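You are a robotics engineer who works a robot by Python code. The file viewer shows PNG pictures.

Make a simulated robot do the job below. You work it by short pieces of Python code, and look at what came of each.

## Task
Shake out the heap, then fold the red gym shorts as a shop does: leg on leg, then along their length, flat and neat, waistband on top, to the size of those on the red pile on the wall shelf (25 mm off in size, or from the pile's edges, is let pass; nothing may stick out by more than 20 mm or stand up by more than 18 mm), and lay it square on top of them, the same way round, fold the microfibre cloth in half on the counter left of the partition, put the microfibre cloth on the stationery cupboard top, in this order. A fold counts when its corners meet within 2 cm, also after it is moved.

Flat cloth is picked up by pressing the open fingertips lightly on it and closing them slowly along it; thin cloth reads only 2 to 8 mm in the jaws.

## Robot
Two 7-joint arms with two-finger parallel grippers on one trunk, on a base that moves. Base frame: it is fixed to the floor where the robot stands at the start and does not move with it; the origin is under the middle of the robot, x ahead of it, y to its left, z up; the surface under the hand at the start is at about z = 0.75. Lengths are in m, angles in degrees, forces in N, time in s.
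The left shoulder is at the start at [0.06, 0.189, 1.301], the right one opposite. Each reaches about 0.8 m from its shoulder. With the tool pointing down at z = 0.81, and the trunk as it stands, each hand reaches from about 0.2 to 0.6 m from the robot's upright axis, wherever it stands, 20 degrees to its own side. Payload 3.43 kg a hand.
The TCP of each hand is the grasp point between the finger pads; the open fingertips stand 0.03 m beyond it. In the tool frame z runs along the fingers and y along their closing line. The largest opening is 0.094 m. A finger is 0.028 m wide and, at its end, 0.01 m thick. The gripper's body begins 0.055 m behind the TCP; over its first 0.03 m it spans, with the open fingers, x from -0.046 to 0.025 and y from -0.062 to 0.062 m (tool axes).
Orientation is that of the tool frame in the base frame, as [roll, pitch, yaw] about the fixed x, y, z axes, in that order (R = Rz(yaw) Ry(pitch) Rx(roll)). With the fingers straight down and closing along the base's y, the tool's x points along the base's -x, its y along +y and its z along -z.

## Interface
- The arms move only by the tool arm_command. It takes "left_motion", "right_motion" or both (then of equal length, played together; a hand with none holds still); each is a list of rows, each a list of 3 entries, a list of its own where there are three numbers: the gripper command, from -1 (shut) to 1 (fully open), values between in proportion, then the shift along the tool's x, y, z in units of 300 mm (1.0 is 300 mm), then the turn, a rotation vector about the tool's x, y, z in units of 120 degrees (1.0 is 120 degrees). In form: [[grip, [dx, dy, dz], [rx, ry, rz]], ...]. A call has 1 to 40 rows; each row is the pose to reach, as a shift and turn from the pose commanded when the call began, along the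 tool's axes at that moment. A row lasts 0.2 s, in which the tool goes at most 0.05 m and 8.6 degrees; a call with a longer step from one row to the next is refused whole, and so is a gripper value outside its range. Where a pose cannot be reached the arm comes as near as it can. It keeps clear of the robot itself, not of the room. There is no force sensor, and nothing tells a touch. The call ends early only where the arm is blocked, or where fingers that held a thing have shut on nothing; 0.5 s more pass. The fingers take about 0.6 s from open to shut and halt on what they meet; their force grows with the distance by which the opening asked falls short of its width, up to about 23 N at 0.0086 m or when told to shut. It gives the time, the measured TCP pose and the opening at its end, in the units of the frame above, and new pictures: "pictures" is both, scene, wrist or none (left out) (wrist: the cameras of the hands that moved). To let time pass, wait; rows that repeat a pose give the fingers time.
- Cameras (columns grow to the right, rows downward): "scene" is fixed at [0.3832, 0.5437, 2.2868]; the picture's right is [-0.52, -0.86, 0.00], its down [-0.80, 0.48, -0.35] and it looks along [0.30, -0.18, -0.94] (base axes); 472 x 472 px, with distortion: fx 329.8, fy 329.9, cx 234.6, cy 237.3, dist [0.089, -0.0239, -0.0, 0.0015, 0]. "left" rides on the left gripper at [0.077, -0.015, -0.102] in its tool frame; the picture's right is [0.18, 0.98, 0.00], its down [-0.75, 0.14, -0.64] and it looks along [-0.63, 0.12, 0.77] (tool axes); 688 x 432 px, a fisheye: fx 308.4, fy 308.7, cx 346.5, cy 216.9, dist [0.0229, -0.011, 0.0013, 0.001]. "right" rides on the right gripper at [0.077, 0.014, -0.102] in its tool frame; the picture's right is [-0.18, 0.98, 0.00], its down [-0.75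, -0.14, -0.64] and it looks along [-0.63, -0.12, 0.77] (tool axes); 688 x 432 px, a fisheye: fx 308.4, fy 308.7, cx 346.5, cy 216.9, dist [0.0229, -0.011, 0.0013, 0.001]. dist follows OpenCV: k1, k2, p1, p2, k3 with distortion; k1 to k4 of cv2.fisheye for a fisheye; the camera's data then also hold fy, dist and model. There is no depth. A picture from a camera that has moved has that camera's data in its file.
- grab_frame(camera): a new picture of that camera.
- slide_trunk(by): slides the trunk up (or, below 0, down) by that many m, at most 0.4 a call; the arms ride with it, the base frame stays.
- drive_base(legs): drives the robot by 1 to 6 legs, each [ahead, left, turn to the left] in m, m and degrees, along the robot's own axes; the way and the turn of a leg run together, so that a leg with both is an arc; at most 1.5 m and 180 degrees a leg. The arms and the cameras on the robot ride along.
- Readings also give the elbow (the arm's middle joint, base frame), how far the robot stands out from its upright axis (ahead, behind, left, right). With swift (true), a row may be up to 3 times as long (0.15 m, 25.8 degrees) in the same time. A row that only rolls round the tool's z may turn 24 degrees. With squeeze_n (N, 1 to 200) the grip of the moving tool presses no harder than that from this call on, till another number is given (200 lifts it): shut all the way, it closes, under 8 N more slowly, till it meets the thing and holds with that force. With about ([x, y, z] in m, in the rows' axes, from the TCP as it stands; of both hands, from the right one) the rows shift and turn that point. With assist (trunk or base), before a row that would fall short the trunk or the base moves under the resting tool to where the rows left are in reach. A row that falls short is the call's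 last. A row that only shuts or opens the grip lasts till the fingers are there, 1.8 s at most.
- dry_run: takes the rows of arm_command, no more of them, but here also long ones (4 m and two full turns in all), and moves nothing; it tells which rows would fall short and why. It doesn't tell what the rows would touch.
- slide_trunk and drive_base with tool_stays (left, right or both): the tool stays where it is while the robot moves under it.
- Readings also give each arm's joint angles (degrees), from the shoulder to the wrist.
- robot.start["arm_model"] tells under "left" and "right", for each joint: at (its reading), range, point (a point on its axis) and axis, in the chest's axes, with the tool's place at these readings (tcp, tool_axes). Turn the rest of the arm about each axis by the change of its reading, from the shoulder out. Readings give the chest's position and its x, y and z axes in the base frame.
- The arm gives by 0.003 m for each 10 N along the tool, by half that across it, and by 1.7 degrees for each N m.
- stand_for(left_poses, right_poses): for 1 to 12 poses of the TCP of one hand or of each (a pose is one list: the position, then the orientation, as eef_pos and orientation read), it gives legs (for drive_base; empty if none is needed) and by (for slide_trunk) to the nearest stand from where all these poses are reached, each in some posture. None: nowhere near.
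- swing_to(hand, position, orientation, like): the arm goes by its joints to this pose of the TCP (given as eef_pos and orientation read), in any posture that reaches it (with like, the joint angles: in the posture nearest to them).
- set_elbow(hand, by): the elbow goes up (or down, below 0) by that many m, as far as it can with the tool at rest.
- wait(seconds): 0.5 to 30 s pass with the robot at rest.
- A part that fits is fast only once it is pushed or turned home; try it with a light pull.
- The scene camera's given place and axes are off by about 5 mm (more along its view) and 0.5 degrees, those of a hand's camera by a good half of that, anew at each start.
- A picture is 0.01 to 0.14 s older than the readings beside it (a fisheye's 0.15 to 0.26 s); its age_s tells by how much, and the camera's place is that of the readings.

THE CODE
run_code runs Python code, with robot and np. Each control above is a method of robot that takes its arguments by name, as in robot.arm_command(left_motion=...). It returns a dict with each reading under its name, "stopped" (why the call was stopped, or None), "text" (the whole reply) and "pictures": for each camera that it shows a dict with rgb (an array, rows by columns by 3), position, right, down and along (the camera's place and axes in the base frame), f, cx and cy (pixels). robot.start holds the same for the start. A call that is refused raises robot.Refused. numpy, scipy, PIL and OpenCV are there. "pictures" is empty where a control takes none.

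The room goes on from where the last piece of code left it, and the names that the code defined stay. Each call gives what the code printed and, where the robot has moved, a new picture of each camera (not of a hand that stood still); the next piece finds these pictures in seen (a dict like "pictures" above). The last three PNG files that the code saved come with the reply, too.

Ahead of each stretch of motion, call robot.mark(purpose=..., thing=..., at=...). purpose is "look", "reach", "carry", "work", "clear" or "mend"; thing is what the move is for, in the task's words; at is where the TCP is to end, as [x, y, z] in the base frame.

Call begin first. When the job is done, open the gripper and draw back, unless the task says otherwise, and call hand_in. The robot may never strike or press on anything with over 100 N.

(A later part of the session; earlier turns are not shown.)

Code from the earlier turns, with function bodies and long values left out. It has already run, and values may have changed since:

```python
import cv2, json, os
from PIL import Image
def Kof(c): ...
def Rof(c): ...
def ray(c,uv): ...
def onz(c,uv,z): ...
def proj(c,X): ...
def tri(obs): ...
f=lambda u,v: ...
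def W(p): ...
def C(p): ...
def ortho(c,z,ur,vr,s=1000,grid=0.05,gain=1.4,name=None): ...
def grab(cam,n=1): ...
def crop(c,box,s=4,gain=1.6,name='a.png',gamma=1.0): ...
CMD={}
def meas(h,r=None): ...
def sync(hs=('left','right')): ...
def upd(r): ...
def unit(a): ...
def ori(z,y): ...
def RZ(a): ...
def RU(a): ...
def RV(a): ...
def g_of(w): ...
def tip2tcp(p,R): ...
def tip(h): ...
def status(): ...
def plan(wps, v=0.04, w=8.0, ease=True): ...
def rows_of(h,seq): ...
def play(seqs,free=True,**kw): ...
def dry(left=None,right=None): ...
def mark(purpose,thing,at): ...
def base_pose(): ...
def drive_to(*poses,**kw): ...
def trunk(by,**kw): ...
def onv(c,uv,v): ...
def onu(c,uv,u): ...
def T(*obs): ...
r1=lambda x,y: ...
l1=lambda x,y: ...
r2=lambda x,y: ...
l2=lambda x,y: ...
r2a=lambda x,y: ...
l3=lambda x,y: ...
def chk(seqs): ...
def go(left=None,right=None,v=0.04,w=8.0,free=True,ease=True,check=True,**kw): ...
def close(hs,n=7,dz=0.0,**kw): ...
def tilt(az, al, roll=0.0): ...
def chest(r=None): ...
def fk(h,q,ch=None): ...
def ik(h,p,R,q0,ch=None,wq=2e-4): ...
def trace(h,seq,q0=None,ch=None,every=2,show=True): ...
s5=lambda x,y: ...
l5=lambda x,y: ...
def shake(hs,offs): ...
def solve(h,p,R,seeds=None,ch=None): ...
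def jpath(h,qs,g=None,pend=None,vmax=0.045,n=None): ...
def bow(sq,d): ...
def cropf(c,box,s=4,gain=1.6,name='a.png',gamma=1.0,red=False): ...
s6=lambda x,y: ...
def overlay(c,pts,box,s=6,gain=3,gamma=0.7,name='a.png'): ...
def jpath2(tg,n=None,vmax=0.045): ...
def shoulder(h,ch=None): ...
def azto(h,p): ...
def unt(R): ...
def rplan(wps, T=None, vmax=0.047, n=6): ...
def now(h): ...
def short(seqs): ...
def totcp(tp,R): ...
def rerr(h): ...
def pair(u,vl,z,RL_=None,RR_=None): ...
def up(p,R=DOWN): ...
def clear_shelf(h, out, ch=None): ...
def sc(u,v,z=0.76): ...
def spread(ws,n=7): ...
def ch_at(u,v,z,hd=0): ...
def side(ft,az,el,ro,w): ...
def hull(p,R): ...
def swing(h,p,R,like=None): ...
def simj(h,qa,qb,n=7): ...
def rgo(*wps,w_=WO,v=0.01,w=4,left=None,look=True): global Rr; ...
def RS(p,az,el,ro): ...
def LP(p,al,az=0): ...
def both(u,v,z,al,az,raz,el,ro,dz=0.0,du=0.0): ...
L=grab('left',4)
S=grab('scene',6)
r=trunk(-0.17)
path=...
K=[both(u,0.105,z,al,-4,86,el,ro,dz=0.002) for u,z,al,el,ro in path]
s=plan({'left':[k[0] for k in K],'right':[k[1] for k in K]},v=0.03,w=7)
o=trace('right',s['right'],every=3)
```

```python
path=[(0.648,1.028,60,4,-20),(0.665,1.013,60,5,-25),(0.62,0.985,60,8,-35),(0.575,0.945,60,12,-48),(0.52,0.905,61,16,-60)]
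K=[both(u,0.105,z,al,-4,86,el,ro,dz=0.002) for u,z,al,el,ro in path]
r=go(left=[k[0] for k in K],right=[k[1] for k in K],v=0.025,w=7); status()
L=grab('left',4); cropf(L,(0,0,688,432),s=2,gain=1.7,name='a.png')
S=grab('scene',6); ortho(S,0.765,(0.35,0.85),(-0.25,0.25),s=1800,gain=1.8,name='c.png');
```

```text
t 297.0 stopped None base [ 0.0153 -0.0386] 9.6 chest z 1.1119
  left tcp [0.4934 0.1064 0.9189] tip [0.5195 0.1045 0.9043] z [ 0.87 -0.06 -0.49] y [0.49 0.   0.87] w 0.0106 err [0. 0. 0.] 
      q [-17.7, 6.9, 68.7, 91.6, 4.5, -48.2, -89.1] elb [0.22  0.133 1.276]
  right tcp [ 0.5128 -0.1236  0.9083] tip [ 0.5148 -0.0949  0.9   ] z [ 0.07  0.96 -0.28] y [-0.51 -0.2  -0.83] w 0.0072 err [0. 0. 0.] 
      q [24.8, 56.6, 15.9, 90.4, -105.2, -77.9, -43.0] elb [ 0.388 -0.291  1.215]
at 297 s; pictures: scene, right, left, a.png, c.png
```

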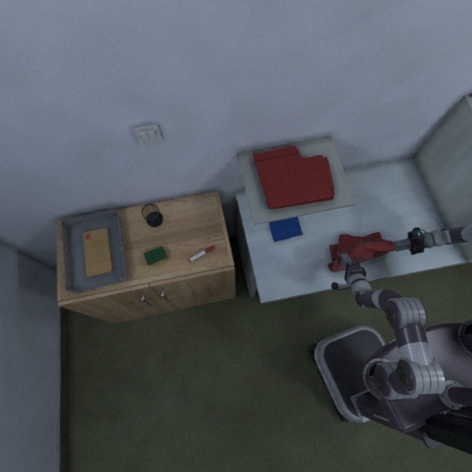

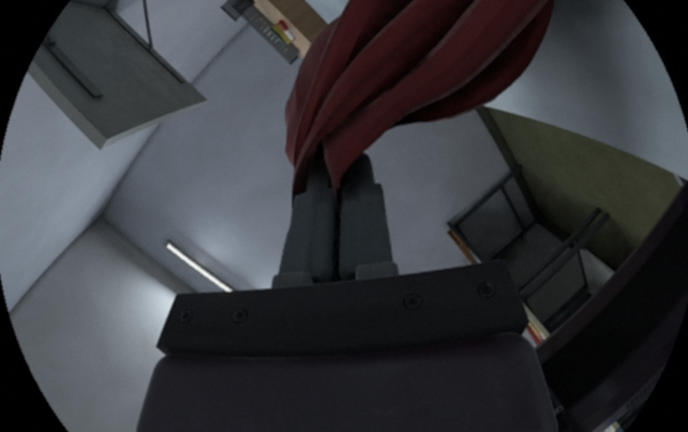

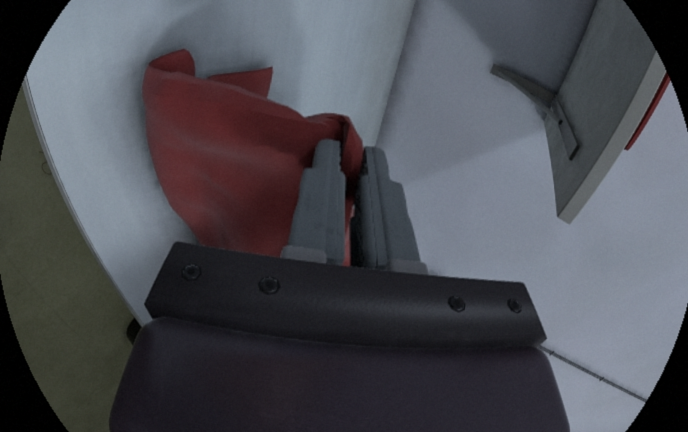

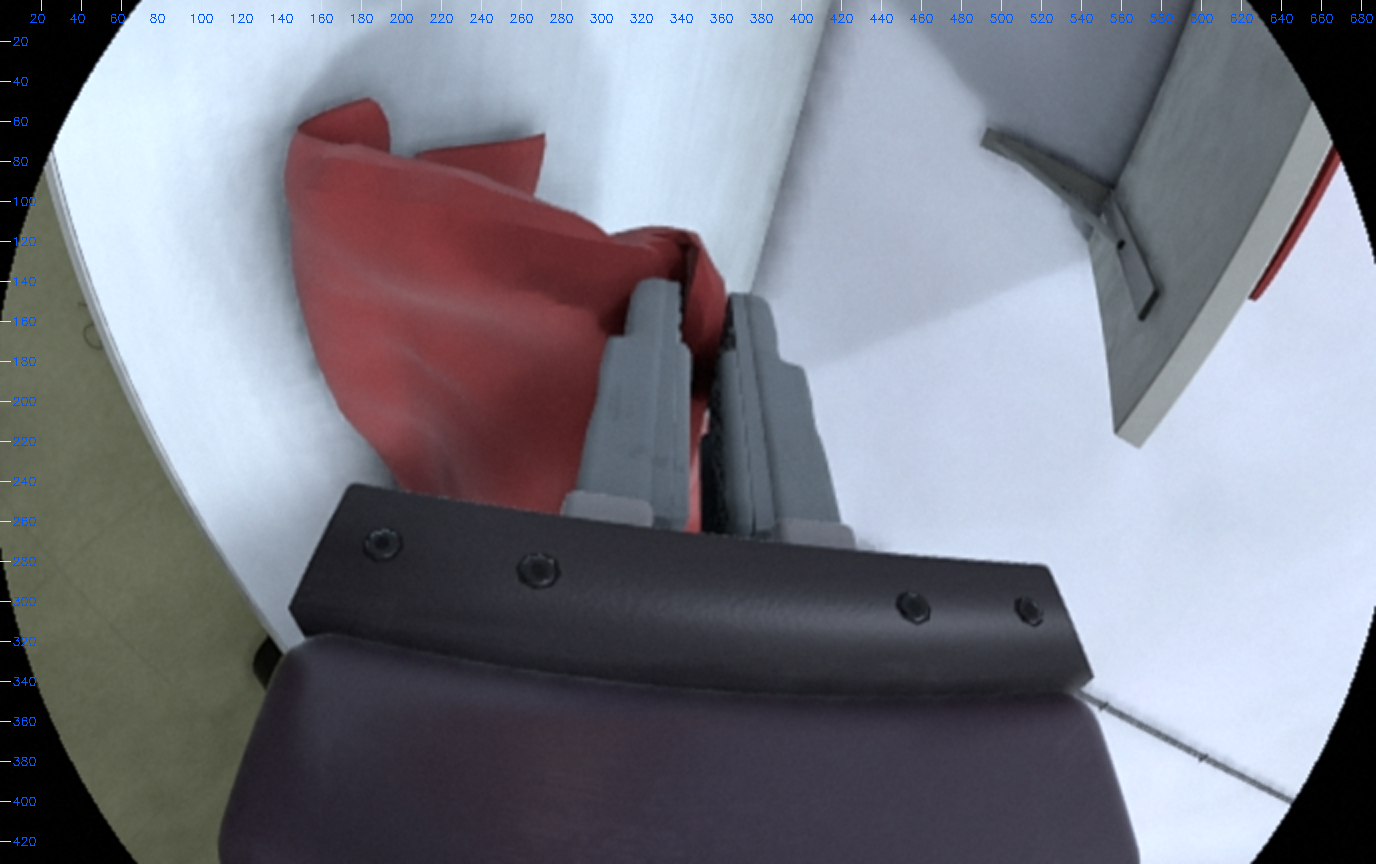

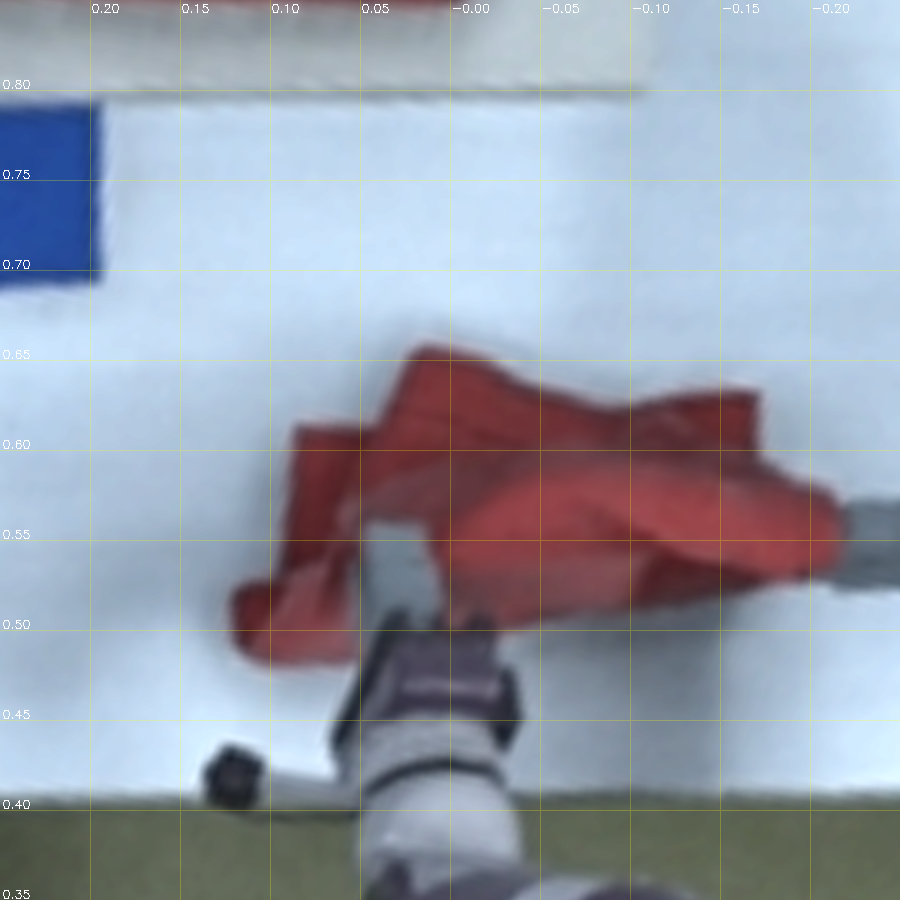

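```python
path=[(0.47,0.85,62,20,-70),(0.435,0.805,64,25,-80),(0.405,0.779,66,29,-88)]
K=[both(u,0.105,z,al,-4,86,el,ro,dz=0.002) for u,z,al,el,ro in path]
r=go(left=[k[0] for k in K],right=[k[1] for k in K],v=0.02,w=7); status()
L=grab('left',4); cropf(L,(0,0,688,432),s=2,gain=1.7,name='a.png')
Rr=grab('right',6); cropf(Rr,(0,0,688,432),s=2,gain=2,name='b.png')
S=grab('scene',8); ortho(S,0.765,(0.33,0.78),(-0.25,0.25),s=2000,gain=2,name='c.png');
```

```text
t 299.4 stopped None base [ 0.0153 -0.0386] 9.6 chest z 1.1077
  left tcp [0.3779 0.1076 0.7915] tip [0.4052 0.1055 0.7794] z [ 0.91 -0.07 -0.4 ] y [0.41 0.   0.91] w 0.0106 err [0. 0. 0.] 
      q [-23.2, 33.2, 82.6, 84.5, 8.4, -86.3, -85.1] elb [0.249 0.107 1.141]
  right tcp [ 0.4025 -0.1227  0.788 ] tip [ 0.4043 -0.0964  0.7736] z [ 0.06  0.88 -0.48] y [-0.07 -0.48 -0.88] w 0.0068 err [0. 0. 0.] 
      q [26.8, 61.7, 24.1, 102.2, -98.6, -59.8, -97.1] elb [ 0.391 -0.303  1.16 ]
at 299 s; pictures: scene, right, left, a.png, b.png, c.png
```

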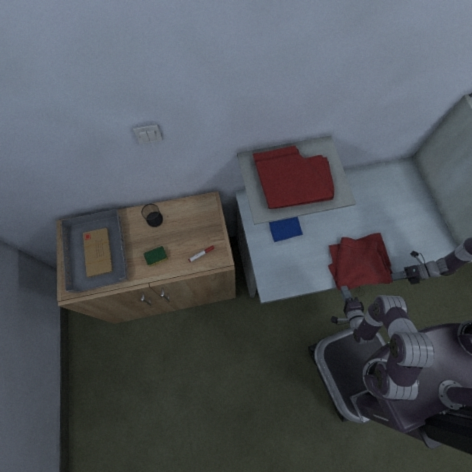

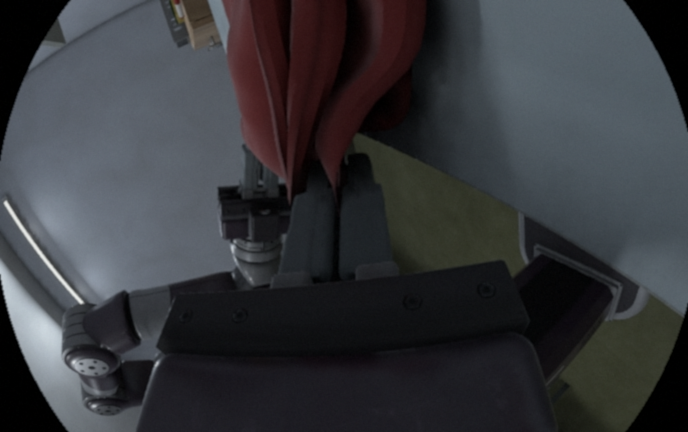

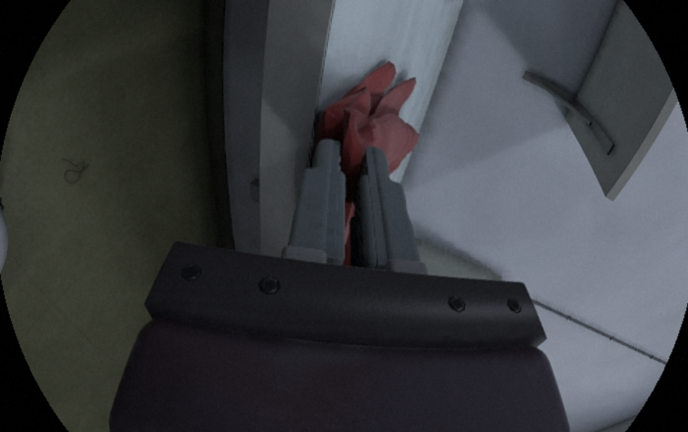

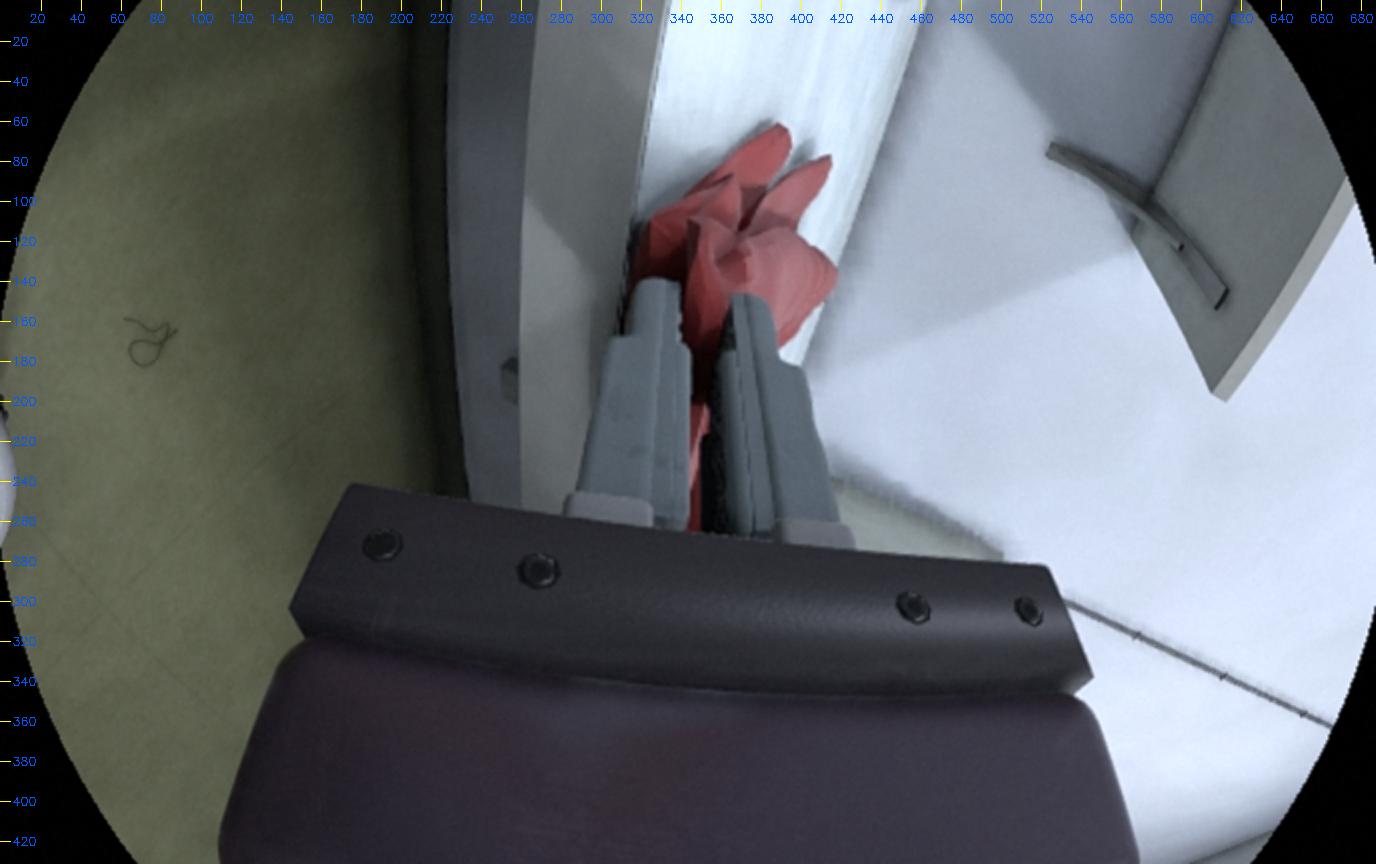

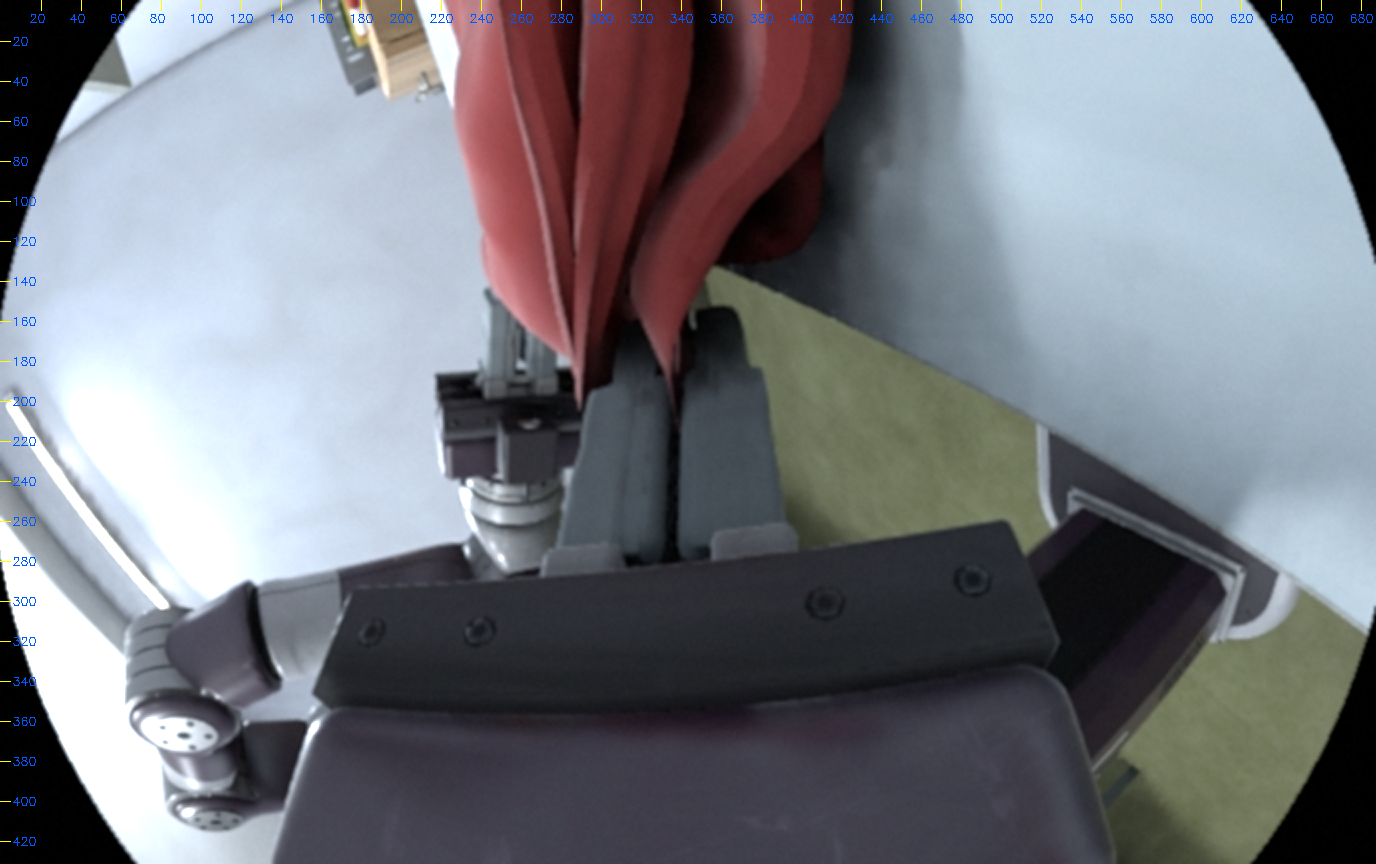

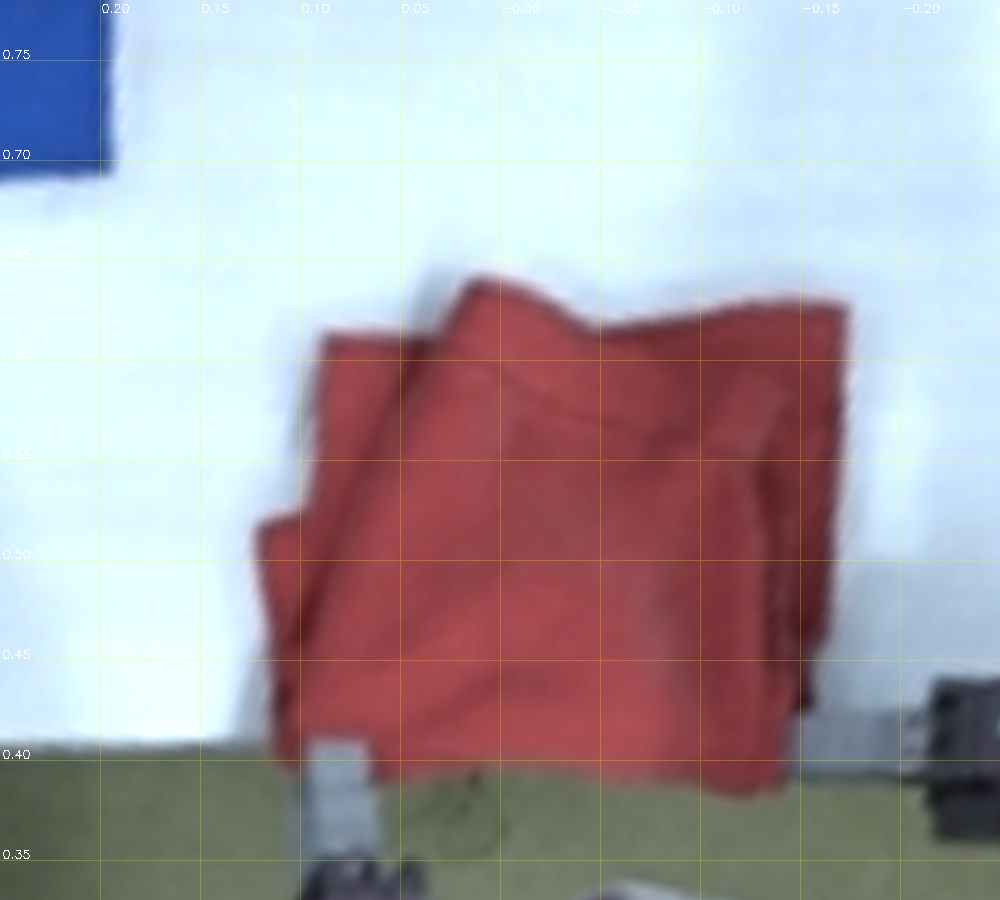

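```python
S=grab('scene',24)
o=ortho(S,0.765,(0.35,0.70),(-0.22,0.16),s=3000,grid=0,gain=1.0)
a=o[...,0].astype(np.float32); a=cv2.GaussianBlur(a,(0,0),3); a=a+1.5*(a-cv2.GaussianBlur(a,(0,0),14))
a=np.clip((a-35)/(105-35),0,1); Image.fromarray((a*255).astype(np.uint8)).save('a.png')
cropf(S,(200,160,400,400),s=5,gain=2,name='b.png')
```

```text
at 299 s; pictures: a.png, b.png
```

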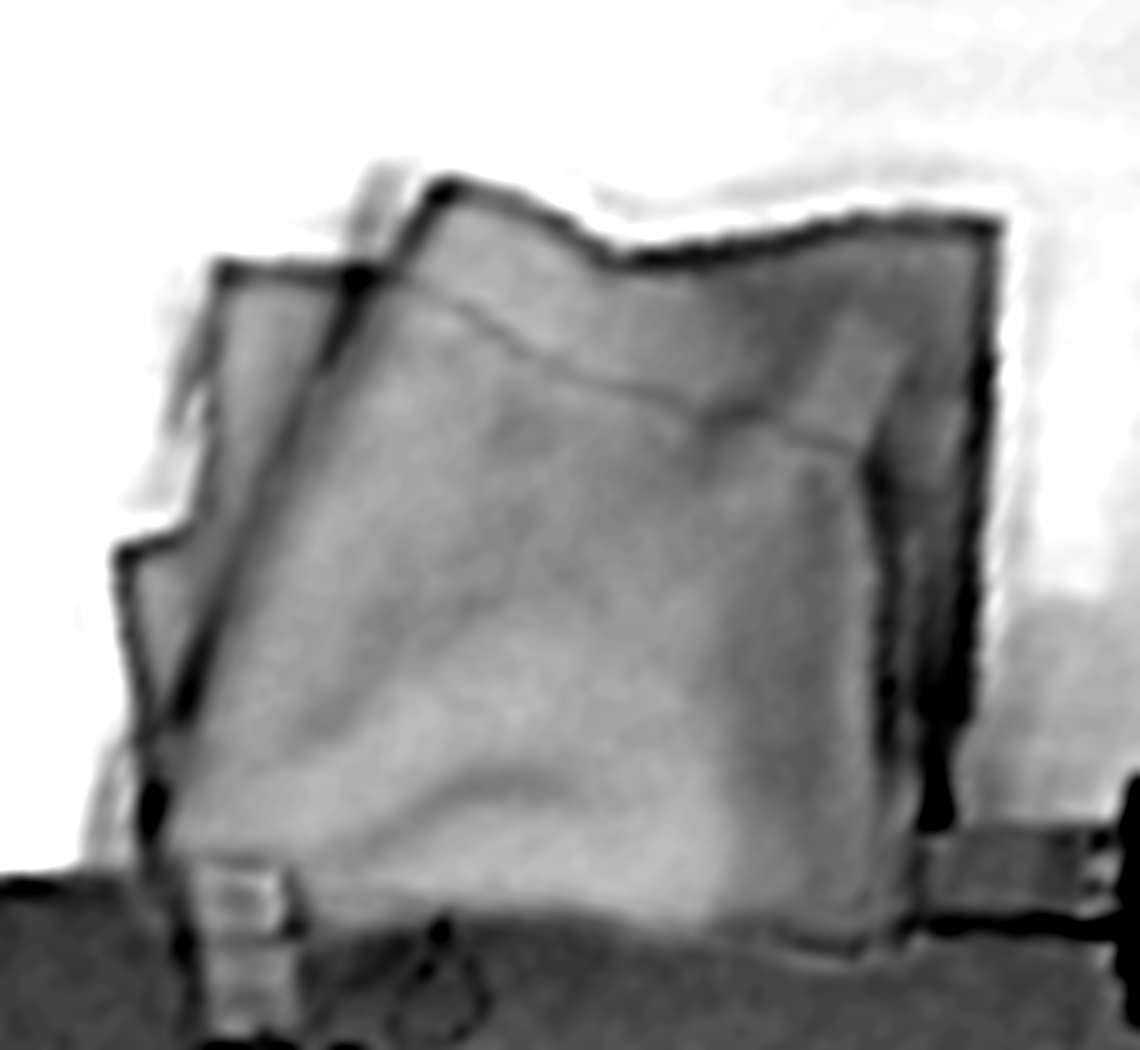

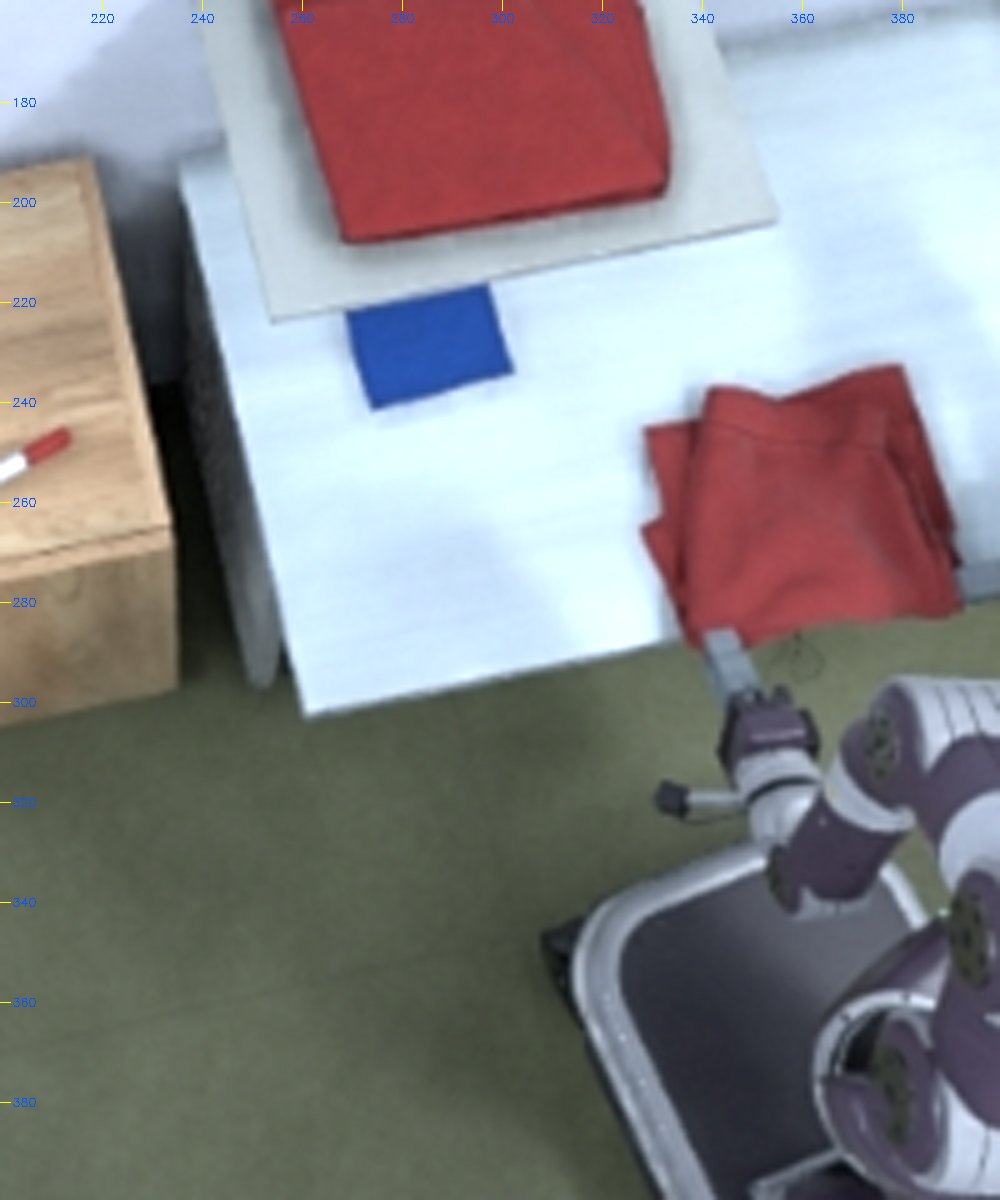

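```python
S45=S
print(C(onz(S,(252,297),0.0)),C(onz(S,(255,290),0.0)),C(onz(S,(235,296),0.0)))
fr=[(k,v) for k,v in list(globals().items()) if isinstance(v,dict) and 'rgb' in v and 'position' in v]
print([k for k,v in fr])
sc=[(k,v) for k,v in fr if v['rgb'].shape[1]==472]
tiles=[]
for k,v in sc[:24]:
    a=np.clip(v['rgb'][140:320,280:460]*1.7,0,255).astype(np.uint8); a=cv2.resize(a,(270,270)).copy(); cv2.putText(a,k,(5,18),0,.6,(0,0,0),2); tiles.append(a)
while len(tiles)%6: tiles.append(np.zeros_like(tiles[0]))
Image.fromarray(np.vstack([np.hstack(tiles[i:i+6]) for i in range(0,len(tiles),6)])).save('a.png')
```

```text
[[0.5709 0.4378 0.    ]] [[0.6142 0.4066 0.    ]] [[0.6011 0.5516 0.    ]]
['c', 'S0', 'R0', 'L0', 'S1', 'L1', 'L2', 'L3', 'L4', 'S5', 'L5', 'R5', 'R6', 'S6', 'L6', 'R7', 'R8a', 'R8', 'R9', 'S10', 'L10', 'R10', 'S11', 'L11', 'R11', 'S12', 'L12', 'R12', 'S13', 'L13', 'L14', 'S15', 'L15', 'R15', 'S16', 'Rr', 'L17', 'R17', 'R18', 'S18', 'L18', 'R19', 'S19', 'L19', 'L20', 'L21', 'L22', 'R22', 'S22', 'L23', 'R23', 'S23', 'L24', 'R24', 'S24', 'L25', 'L26', 'R26', 'S26', 'S', 'L', 'R40', 'R41', 'R42', 'L44', 'S45']
at 299 s; pictures: a.png
```

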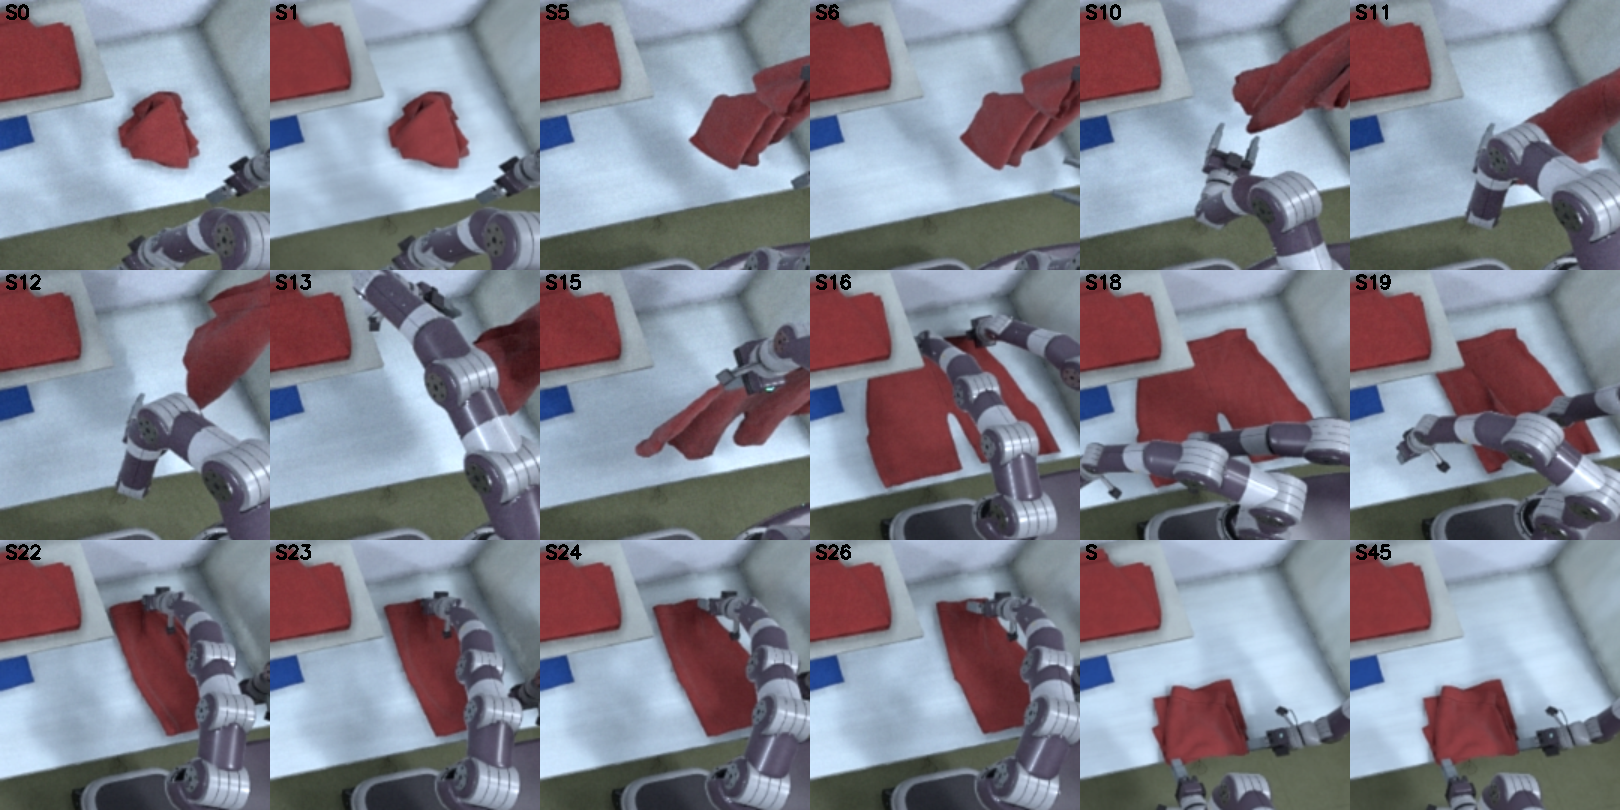

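```python
def hull(p,R):
    pts=[[x,y,z] for x in (-0.046,0.025) for y in (-0.062,0.062) for z in (-0.055,-0.085)]+[[x,y,z] for x in (0.06,0.10) for y in (-0.035,0.035) for z in (-0.085,-0.125)]
    return p+np.array(pts)@R.T
def tabz(seq):
    H=np.vstack([hull(p,R) for p,R,g in seq]); H=H[H[:,0]>0.40]; return H[:,2].min().round(3) if len(H) else 9
pR=(0.405,-0.093,0.781)
Kr=[RS((0.405,-0.093,0.805),86,29,-80),RS((0.405,-0.093,0.822),86,29,-40),RS((0.405,-0.093,0.822),86,29,10),RS((0.41,-0.093,0.81),85,27,55),RS((0.415,-0.093,0.798),84,25,90)]
Kl=[LP((0.405,0.105,z),66,-4) for z in (0.79,0.80,0.80,0.795,0.785)]
s=plan({'left':[k+(None,) for k in Kl],'right':[k+(None,) for k in Kr]},v=0.02,w=8.3)
print(len(s['right']),short(s),tabz(s['right'])); o=trace('right',s['right'],every=5)
```

```text
23 [] 0.767
0 [ 27.  61.  24. 103. -99. -60. -94.] err 0.000 0.0 elb [ 0.39 -0.3   1.17] wr [ 0.39 -0.3   0.89]
5 [ 27.  56.  19. 112. -99. -60. -54.] err 0.000 0.0 elb [ 0.39 -0.3   1.2 ] wr [ 0.38 -0.3   0.93]
10 [ 26.  57.  15. 116. -98. -60. -13.] err 0.000 0.0 elb [ 0.39 -0.3   1.21] wr [ 0.38 -0.3   0.94]
15 [ 26.  61.  11. 117. -97. -61.  28.] err 0.000 0.0 elb [ 0.39 -0.3   1.2 ] wr [ 0.39 -0.3   0.93]
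20 [ 26.  66.   7. 115. -97. -63.  70.] err 0.000 0.0 elb [ 0.4  -0.3   1.18] wr [ 0.39 -0.3   0.91]
22 [ 27.  68.   7. 115. -97. -64.  80.] err 0.000 0.0 elb [ 0.4  -0.3   1.18] wr [ 0.39 -0.3   0.9 ]
at 299 s; pictures: scene
```

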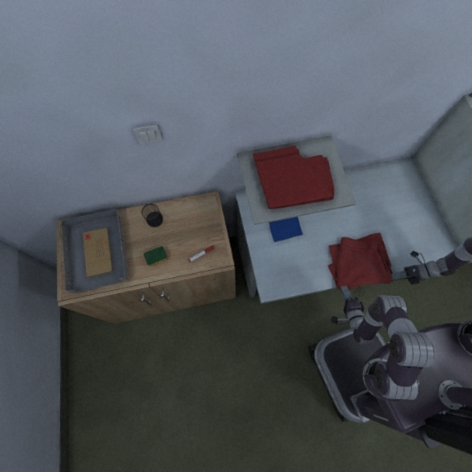

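```python
mark('mend','red gym shorts',(0.57,-0.11,0.80))
r=play(s); status()
Rr=grab('right',6); cropf(Rr,(0,0,688,432),s=2,gain=2,name='b.png')
S=grab('scene',8); ortho(S,0.765,(0.33,0.78),(-0.25,0.25),s=2000,gain=2,name='c.png');
```

```text
t 305.8 stopped None base [ 0.0153 -0.0386] 9.6 chest z 1.1078
  left tcp [0.3783 0.1069 0.7958] tip [0.4057 0.1051 0.7837] z [ 0.91 -0.06 -0.4 ] y [0.41 0.   0.91] w 0.0106 err [0. 0. 0.] 
      q [-24.0, 32.0, 82.4, 85.6, 9.5, -85.9, -84.7] elb [0.248 0.105 1.146]
  right tcp [ 0.4142 -0.1173  0.8181] tip [ 0.4171 -0.0903  0.8053] z [ 0.1   0.9  -0.43] y [0.04 0.42 0.9 ] w 0.0068 err [0. 0. 0.] 
      q [26.5, 66.3, 8.9, 113.5, -96.3, -63.6, 80.2] elb [ 0.399 -0.303  1.179]
at 308 s; pictures: scene, right, left, b.png, c.png
```

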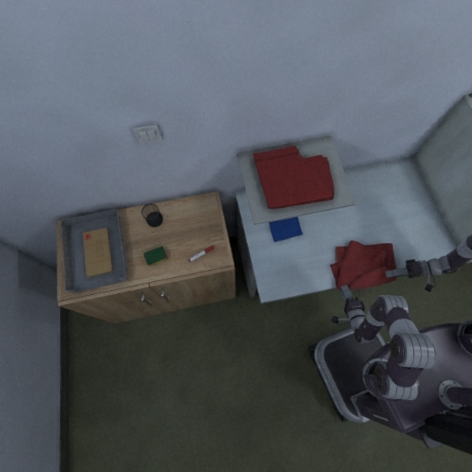

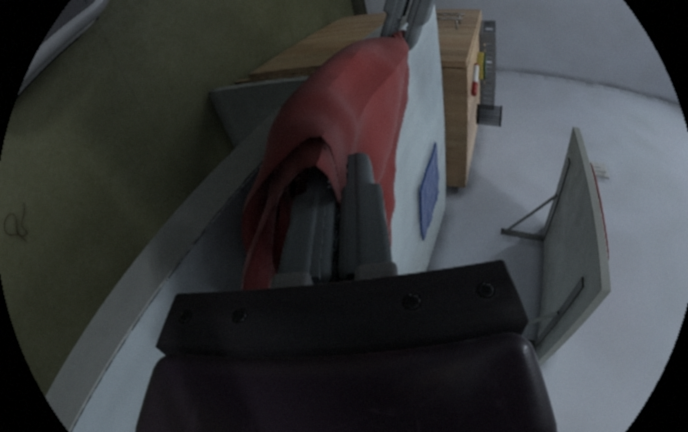

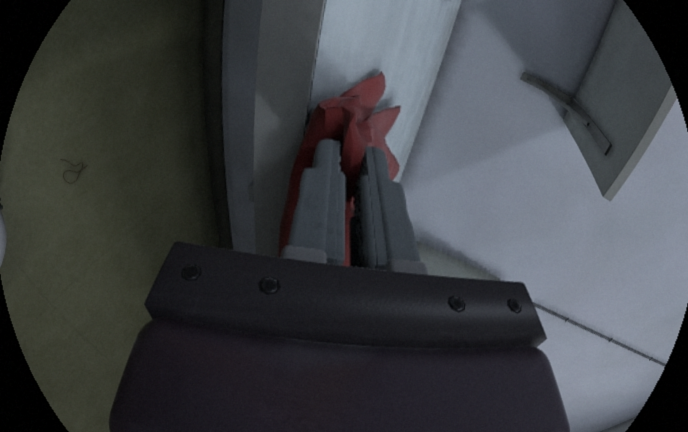

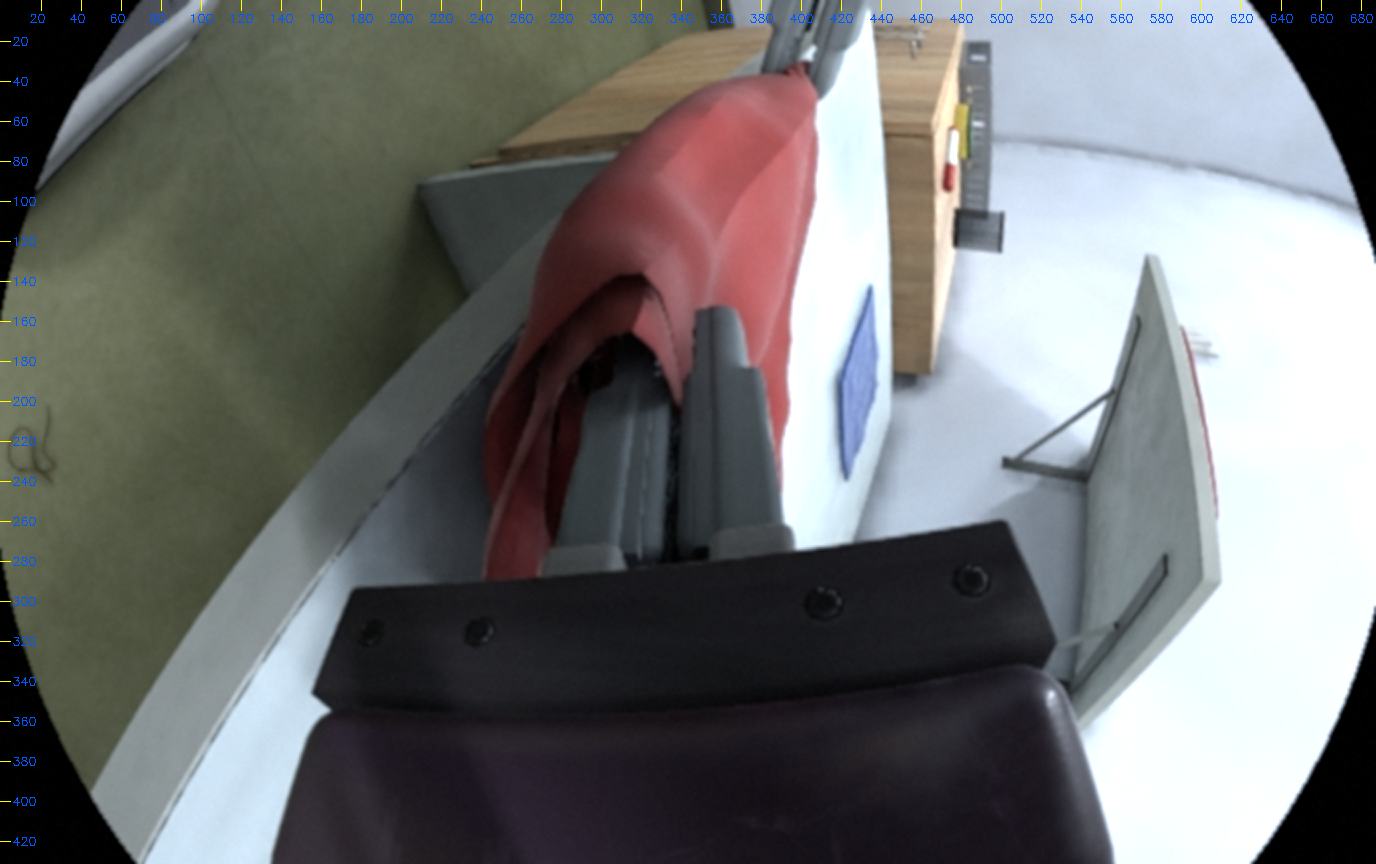

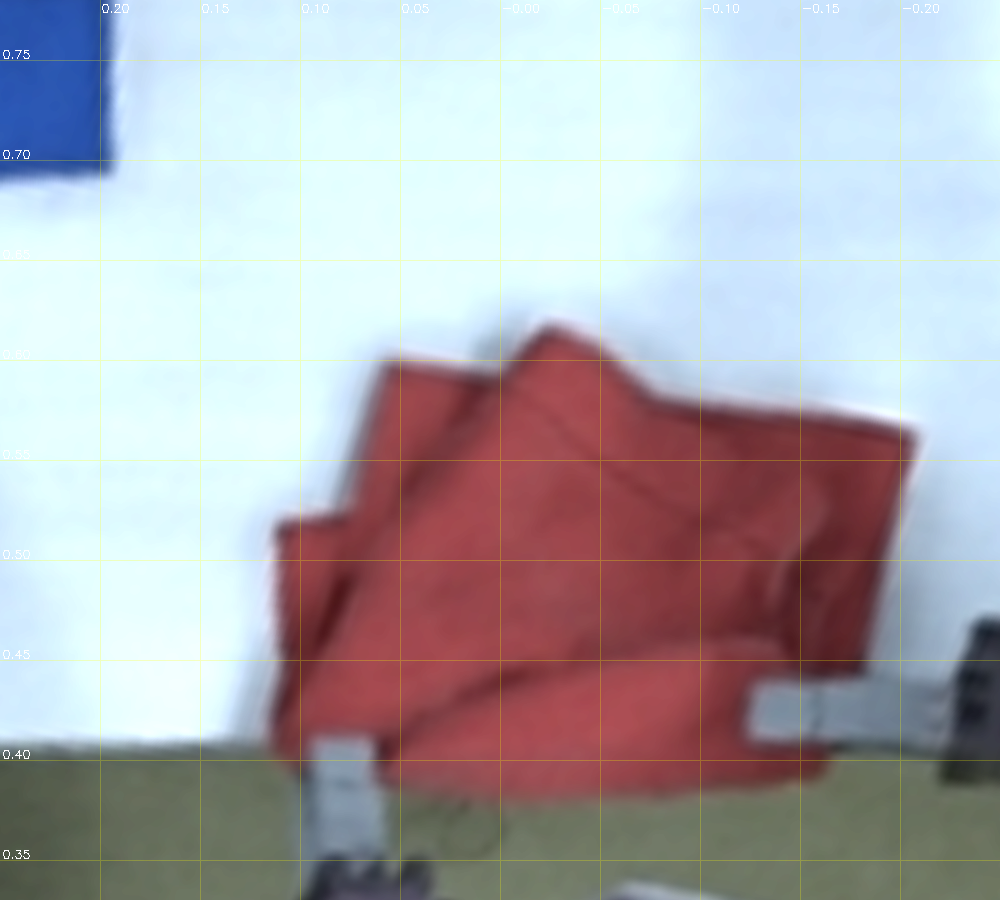

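```python
def rgo2(*wps,v=0.012,w=5,left=None,h='right',zmin=0.762):
    d={h:[(side if h=='right' else sideL)(ft,az,el,ro,w_)+(g_of(w_) if w_>0.008 else -1.0,) for ft,az,el,ro,w_ in wps]}
    if left is not None: d['left']=left
    s=plan(d,v=v,w=w); sh=short(s); tz=tabz(s[h])
    assert not sh and tz>zmin,(sh,tz)
    r=play(s)
    if r['stopped']: print(r['text'])
    print('q',r[h+'_joint angles'],'w',r['left_grip_width'],r['right_grip_width'])
def looks(u=(0.33,0.78),v=(-0.25,0.25),z=0.765,cams='r'):
    global Rr,L,S
    if 'r' in cams: Rr=grab('right',6); cropf(Rr,(0,0,688,432),s=2,gain=2,name='b.png')
    if 'l' in cams: L=grab('left',6); cropf(L,(0,0,688,432),s=2,gain=1.8,name='a.png')
    S=grab('scene',10); ortho(S,z,u,v,s=2000,gain=2,name='c.png')
rgo2(((0.416,-0.091,0.797),84,25,90,0.022),((0.425,-0.086,0.795),82,25,90,0.04),((0.455,-0.083,0.79),72,25,90,0.045),((0.49,-0.086,0.79),62,25,90,0.045),v=0.008)
looks()
```

```text
q [19.2, 63.2, 11.0, 115.2, -67.4, -68.0, 80.1] w 0.0106 0.0445
at 311 s; pictures: scene, right, b.png, c.png
```

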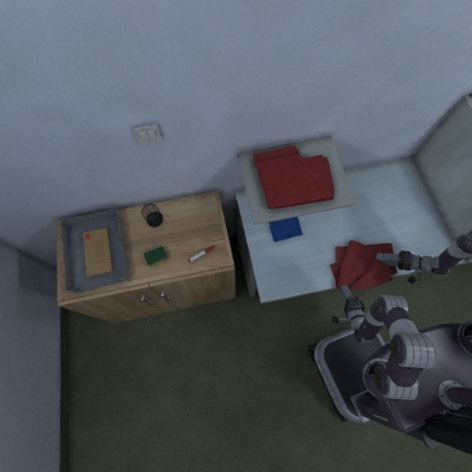

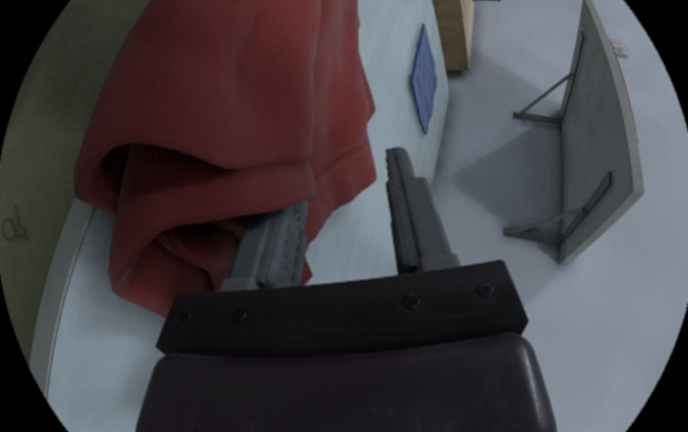

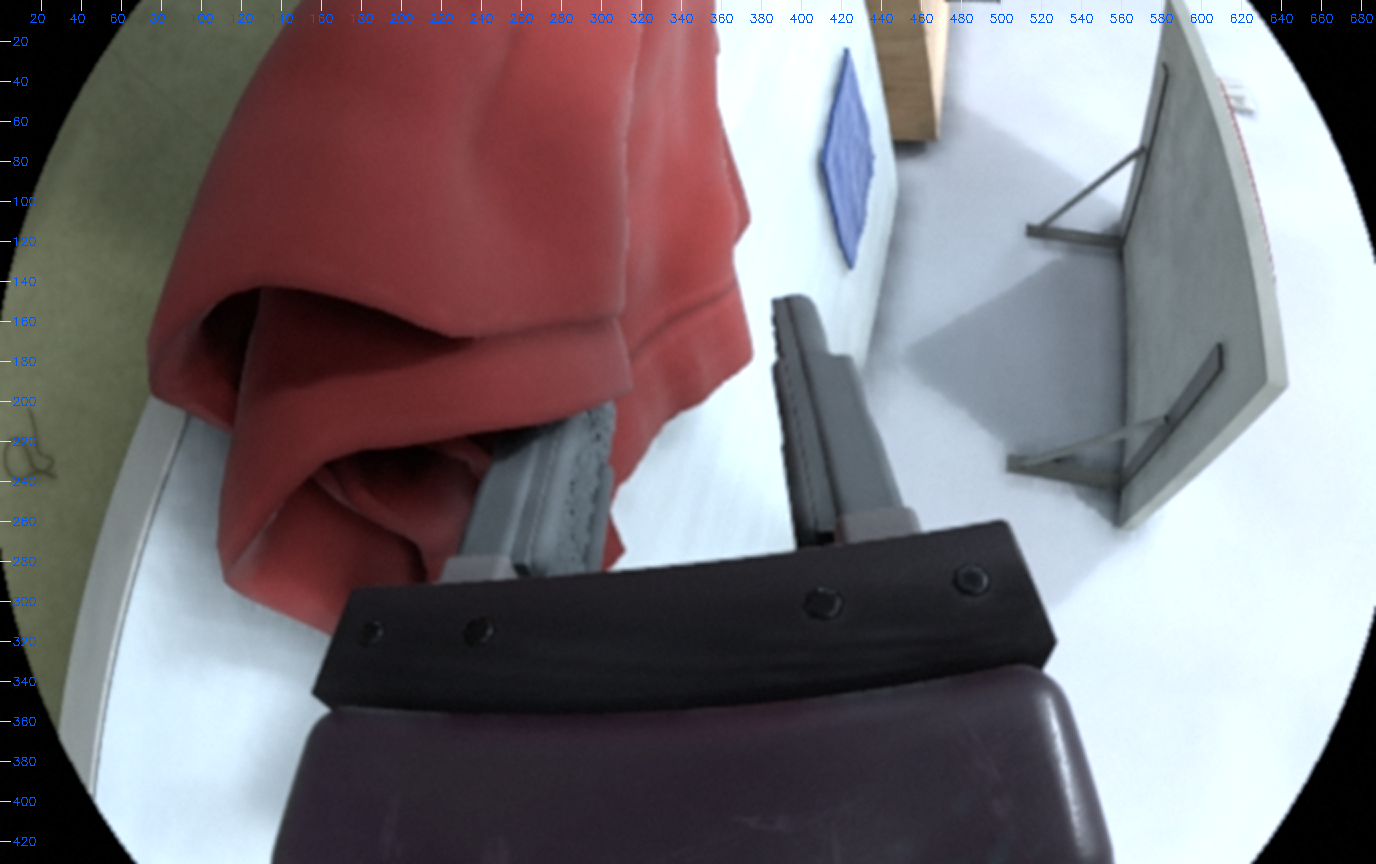

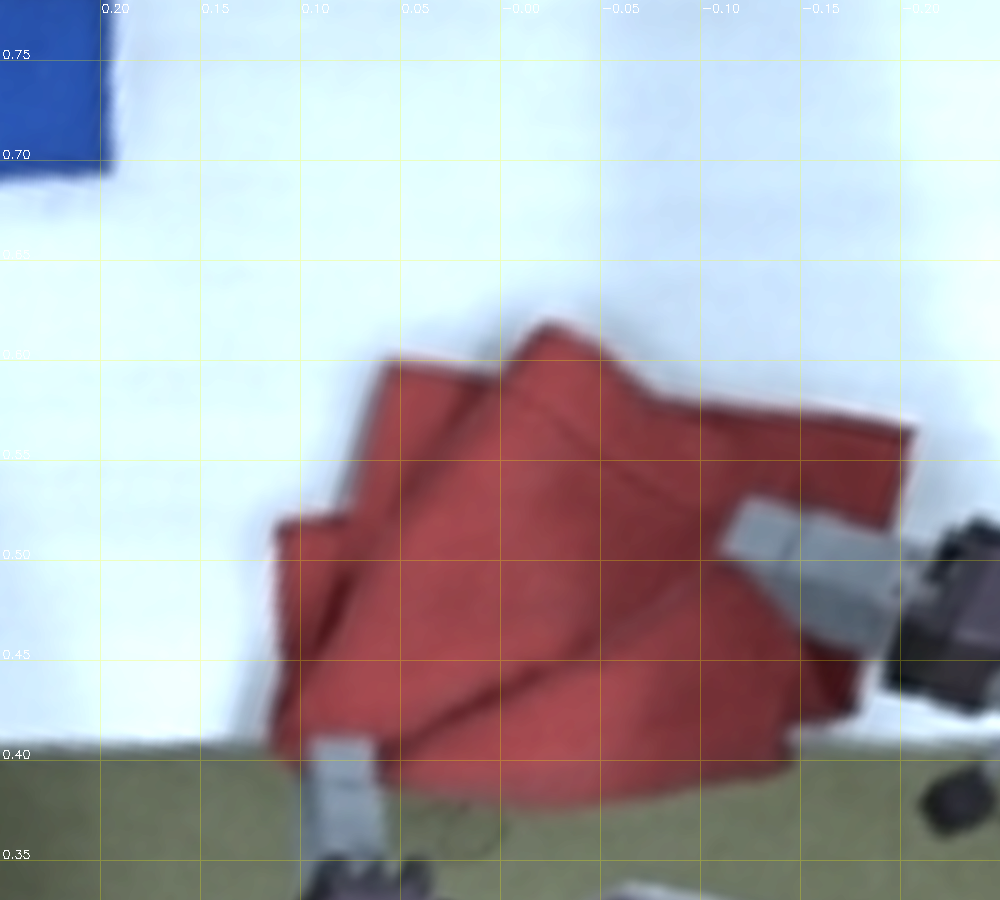

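```python
def sideL(ft,az,el,ro,w):
    R=tilt(az,90-el,ro); return np.array(ft,float)+np.sign(R[2,1])*R[:,1]*(w/2+0.005)-0.03*R[:,2],R
mark('clear','red gym shorts',(0.33,0.11,0.83))
pl_,Rl_=CMD['left']
a=side((0.472,-0.115,0.792),65,25,90,0.05); b=side((0.455,-0.165,0.815),62,28,90,0.06); c_=side((0.47,-0.21,0.87),55,28,90,0.07)
s=plan({'left':[(pl_+[0,0,0.002],None,g_of(0.04)),(pl_+[-0.05,0.003,0.012],None,g_of(0.05)),(pl_+[-0.06,0.02,0.08],None,g_of(0.07))],
        'right':[a+(g_of(0.05),),b+(g_of(0.06),),c_+(g_of(0.07),)]},v=0.012,w=6)
print(short(s),tabz(s['right']),tabz(s['left']))
assert not short(s)
r=play(s); status(); looks(cams='')
seedsL=[np.r_[0,50,20,90,a,b,c] for a in (60,110) for b in (-70,) for c in (-100,-60)]
for st in [(0.12,0.0,0),(0.14,0.05,0),(0.12,0.0,10)]:
    ch=ch_at(st[0],st[1],1.11,st[2])
    print(st,[q.round(0) for q in solve('left',*sideL((0.59,0.05,0.775),-82,22,-90,0.08),seedsL,ch) if q[5]<0])
```

```text
["row 6, 7, 8, 9, 10, 11, 12, 13, 14 (row 6: the arm would meet the robot's body; short by 0.014 m and 0.0 degrees; the last pose is in reach with the t"] 0.795 9
Traceback (most recent call last):
  File "code145", line 9, in <module>
    assert not short(s)
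           ^^^^^^^^^^^^
AssertionError
at 311 s; pictures: scene
```

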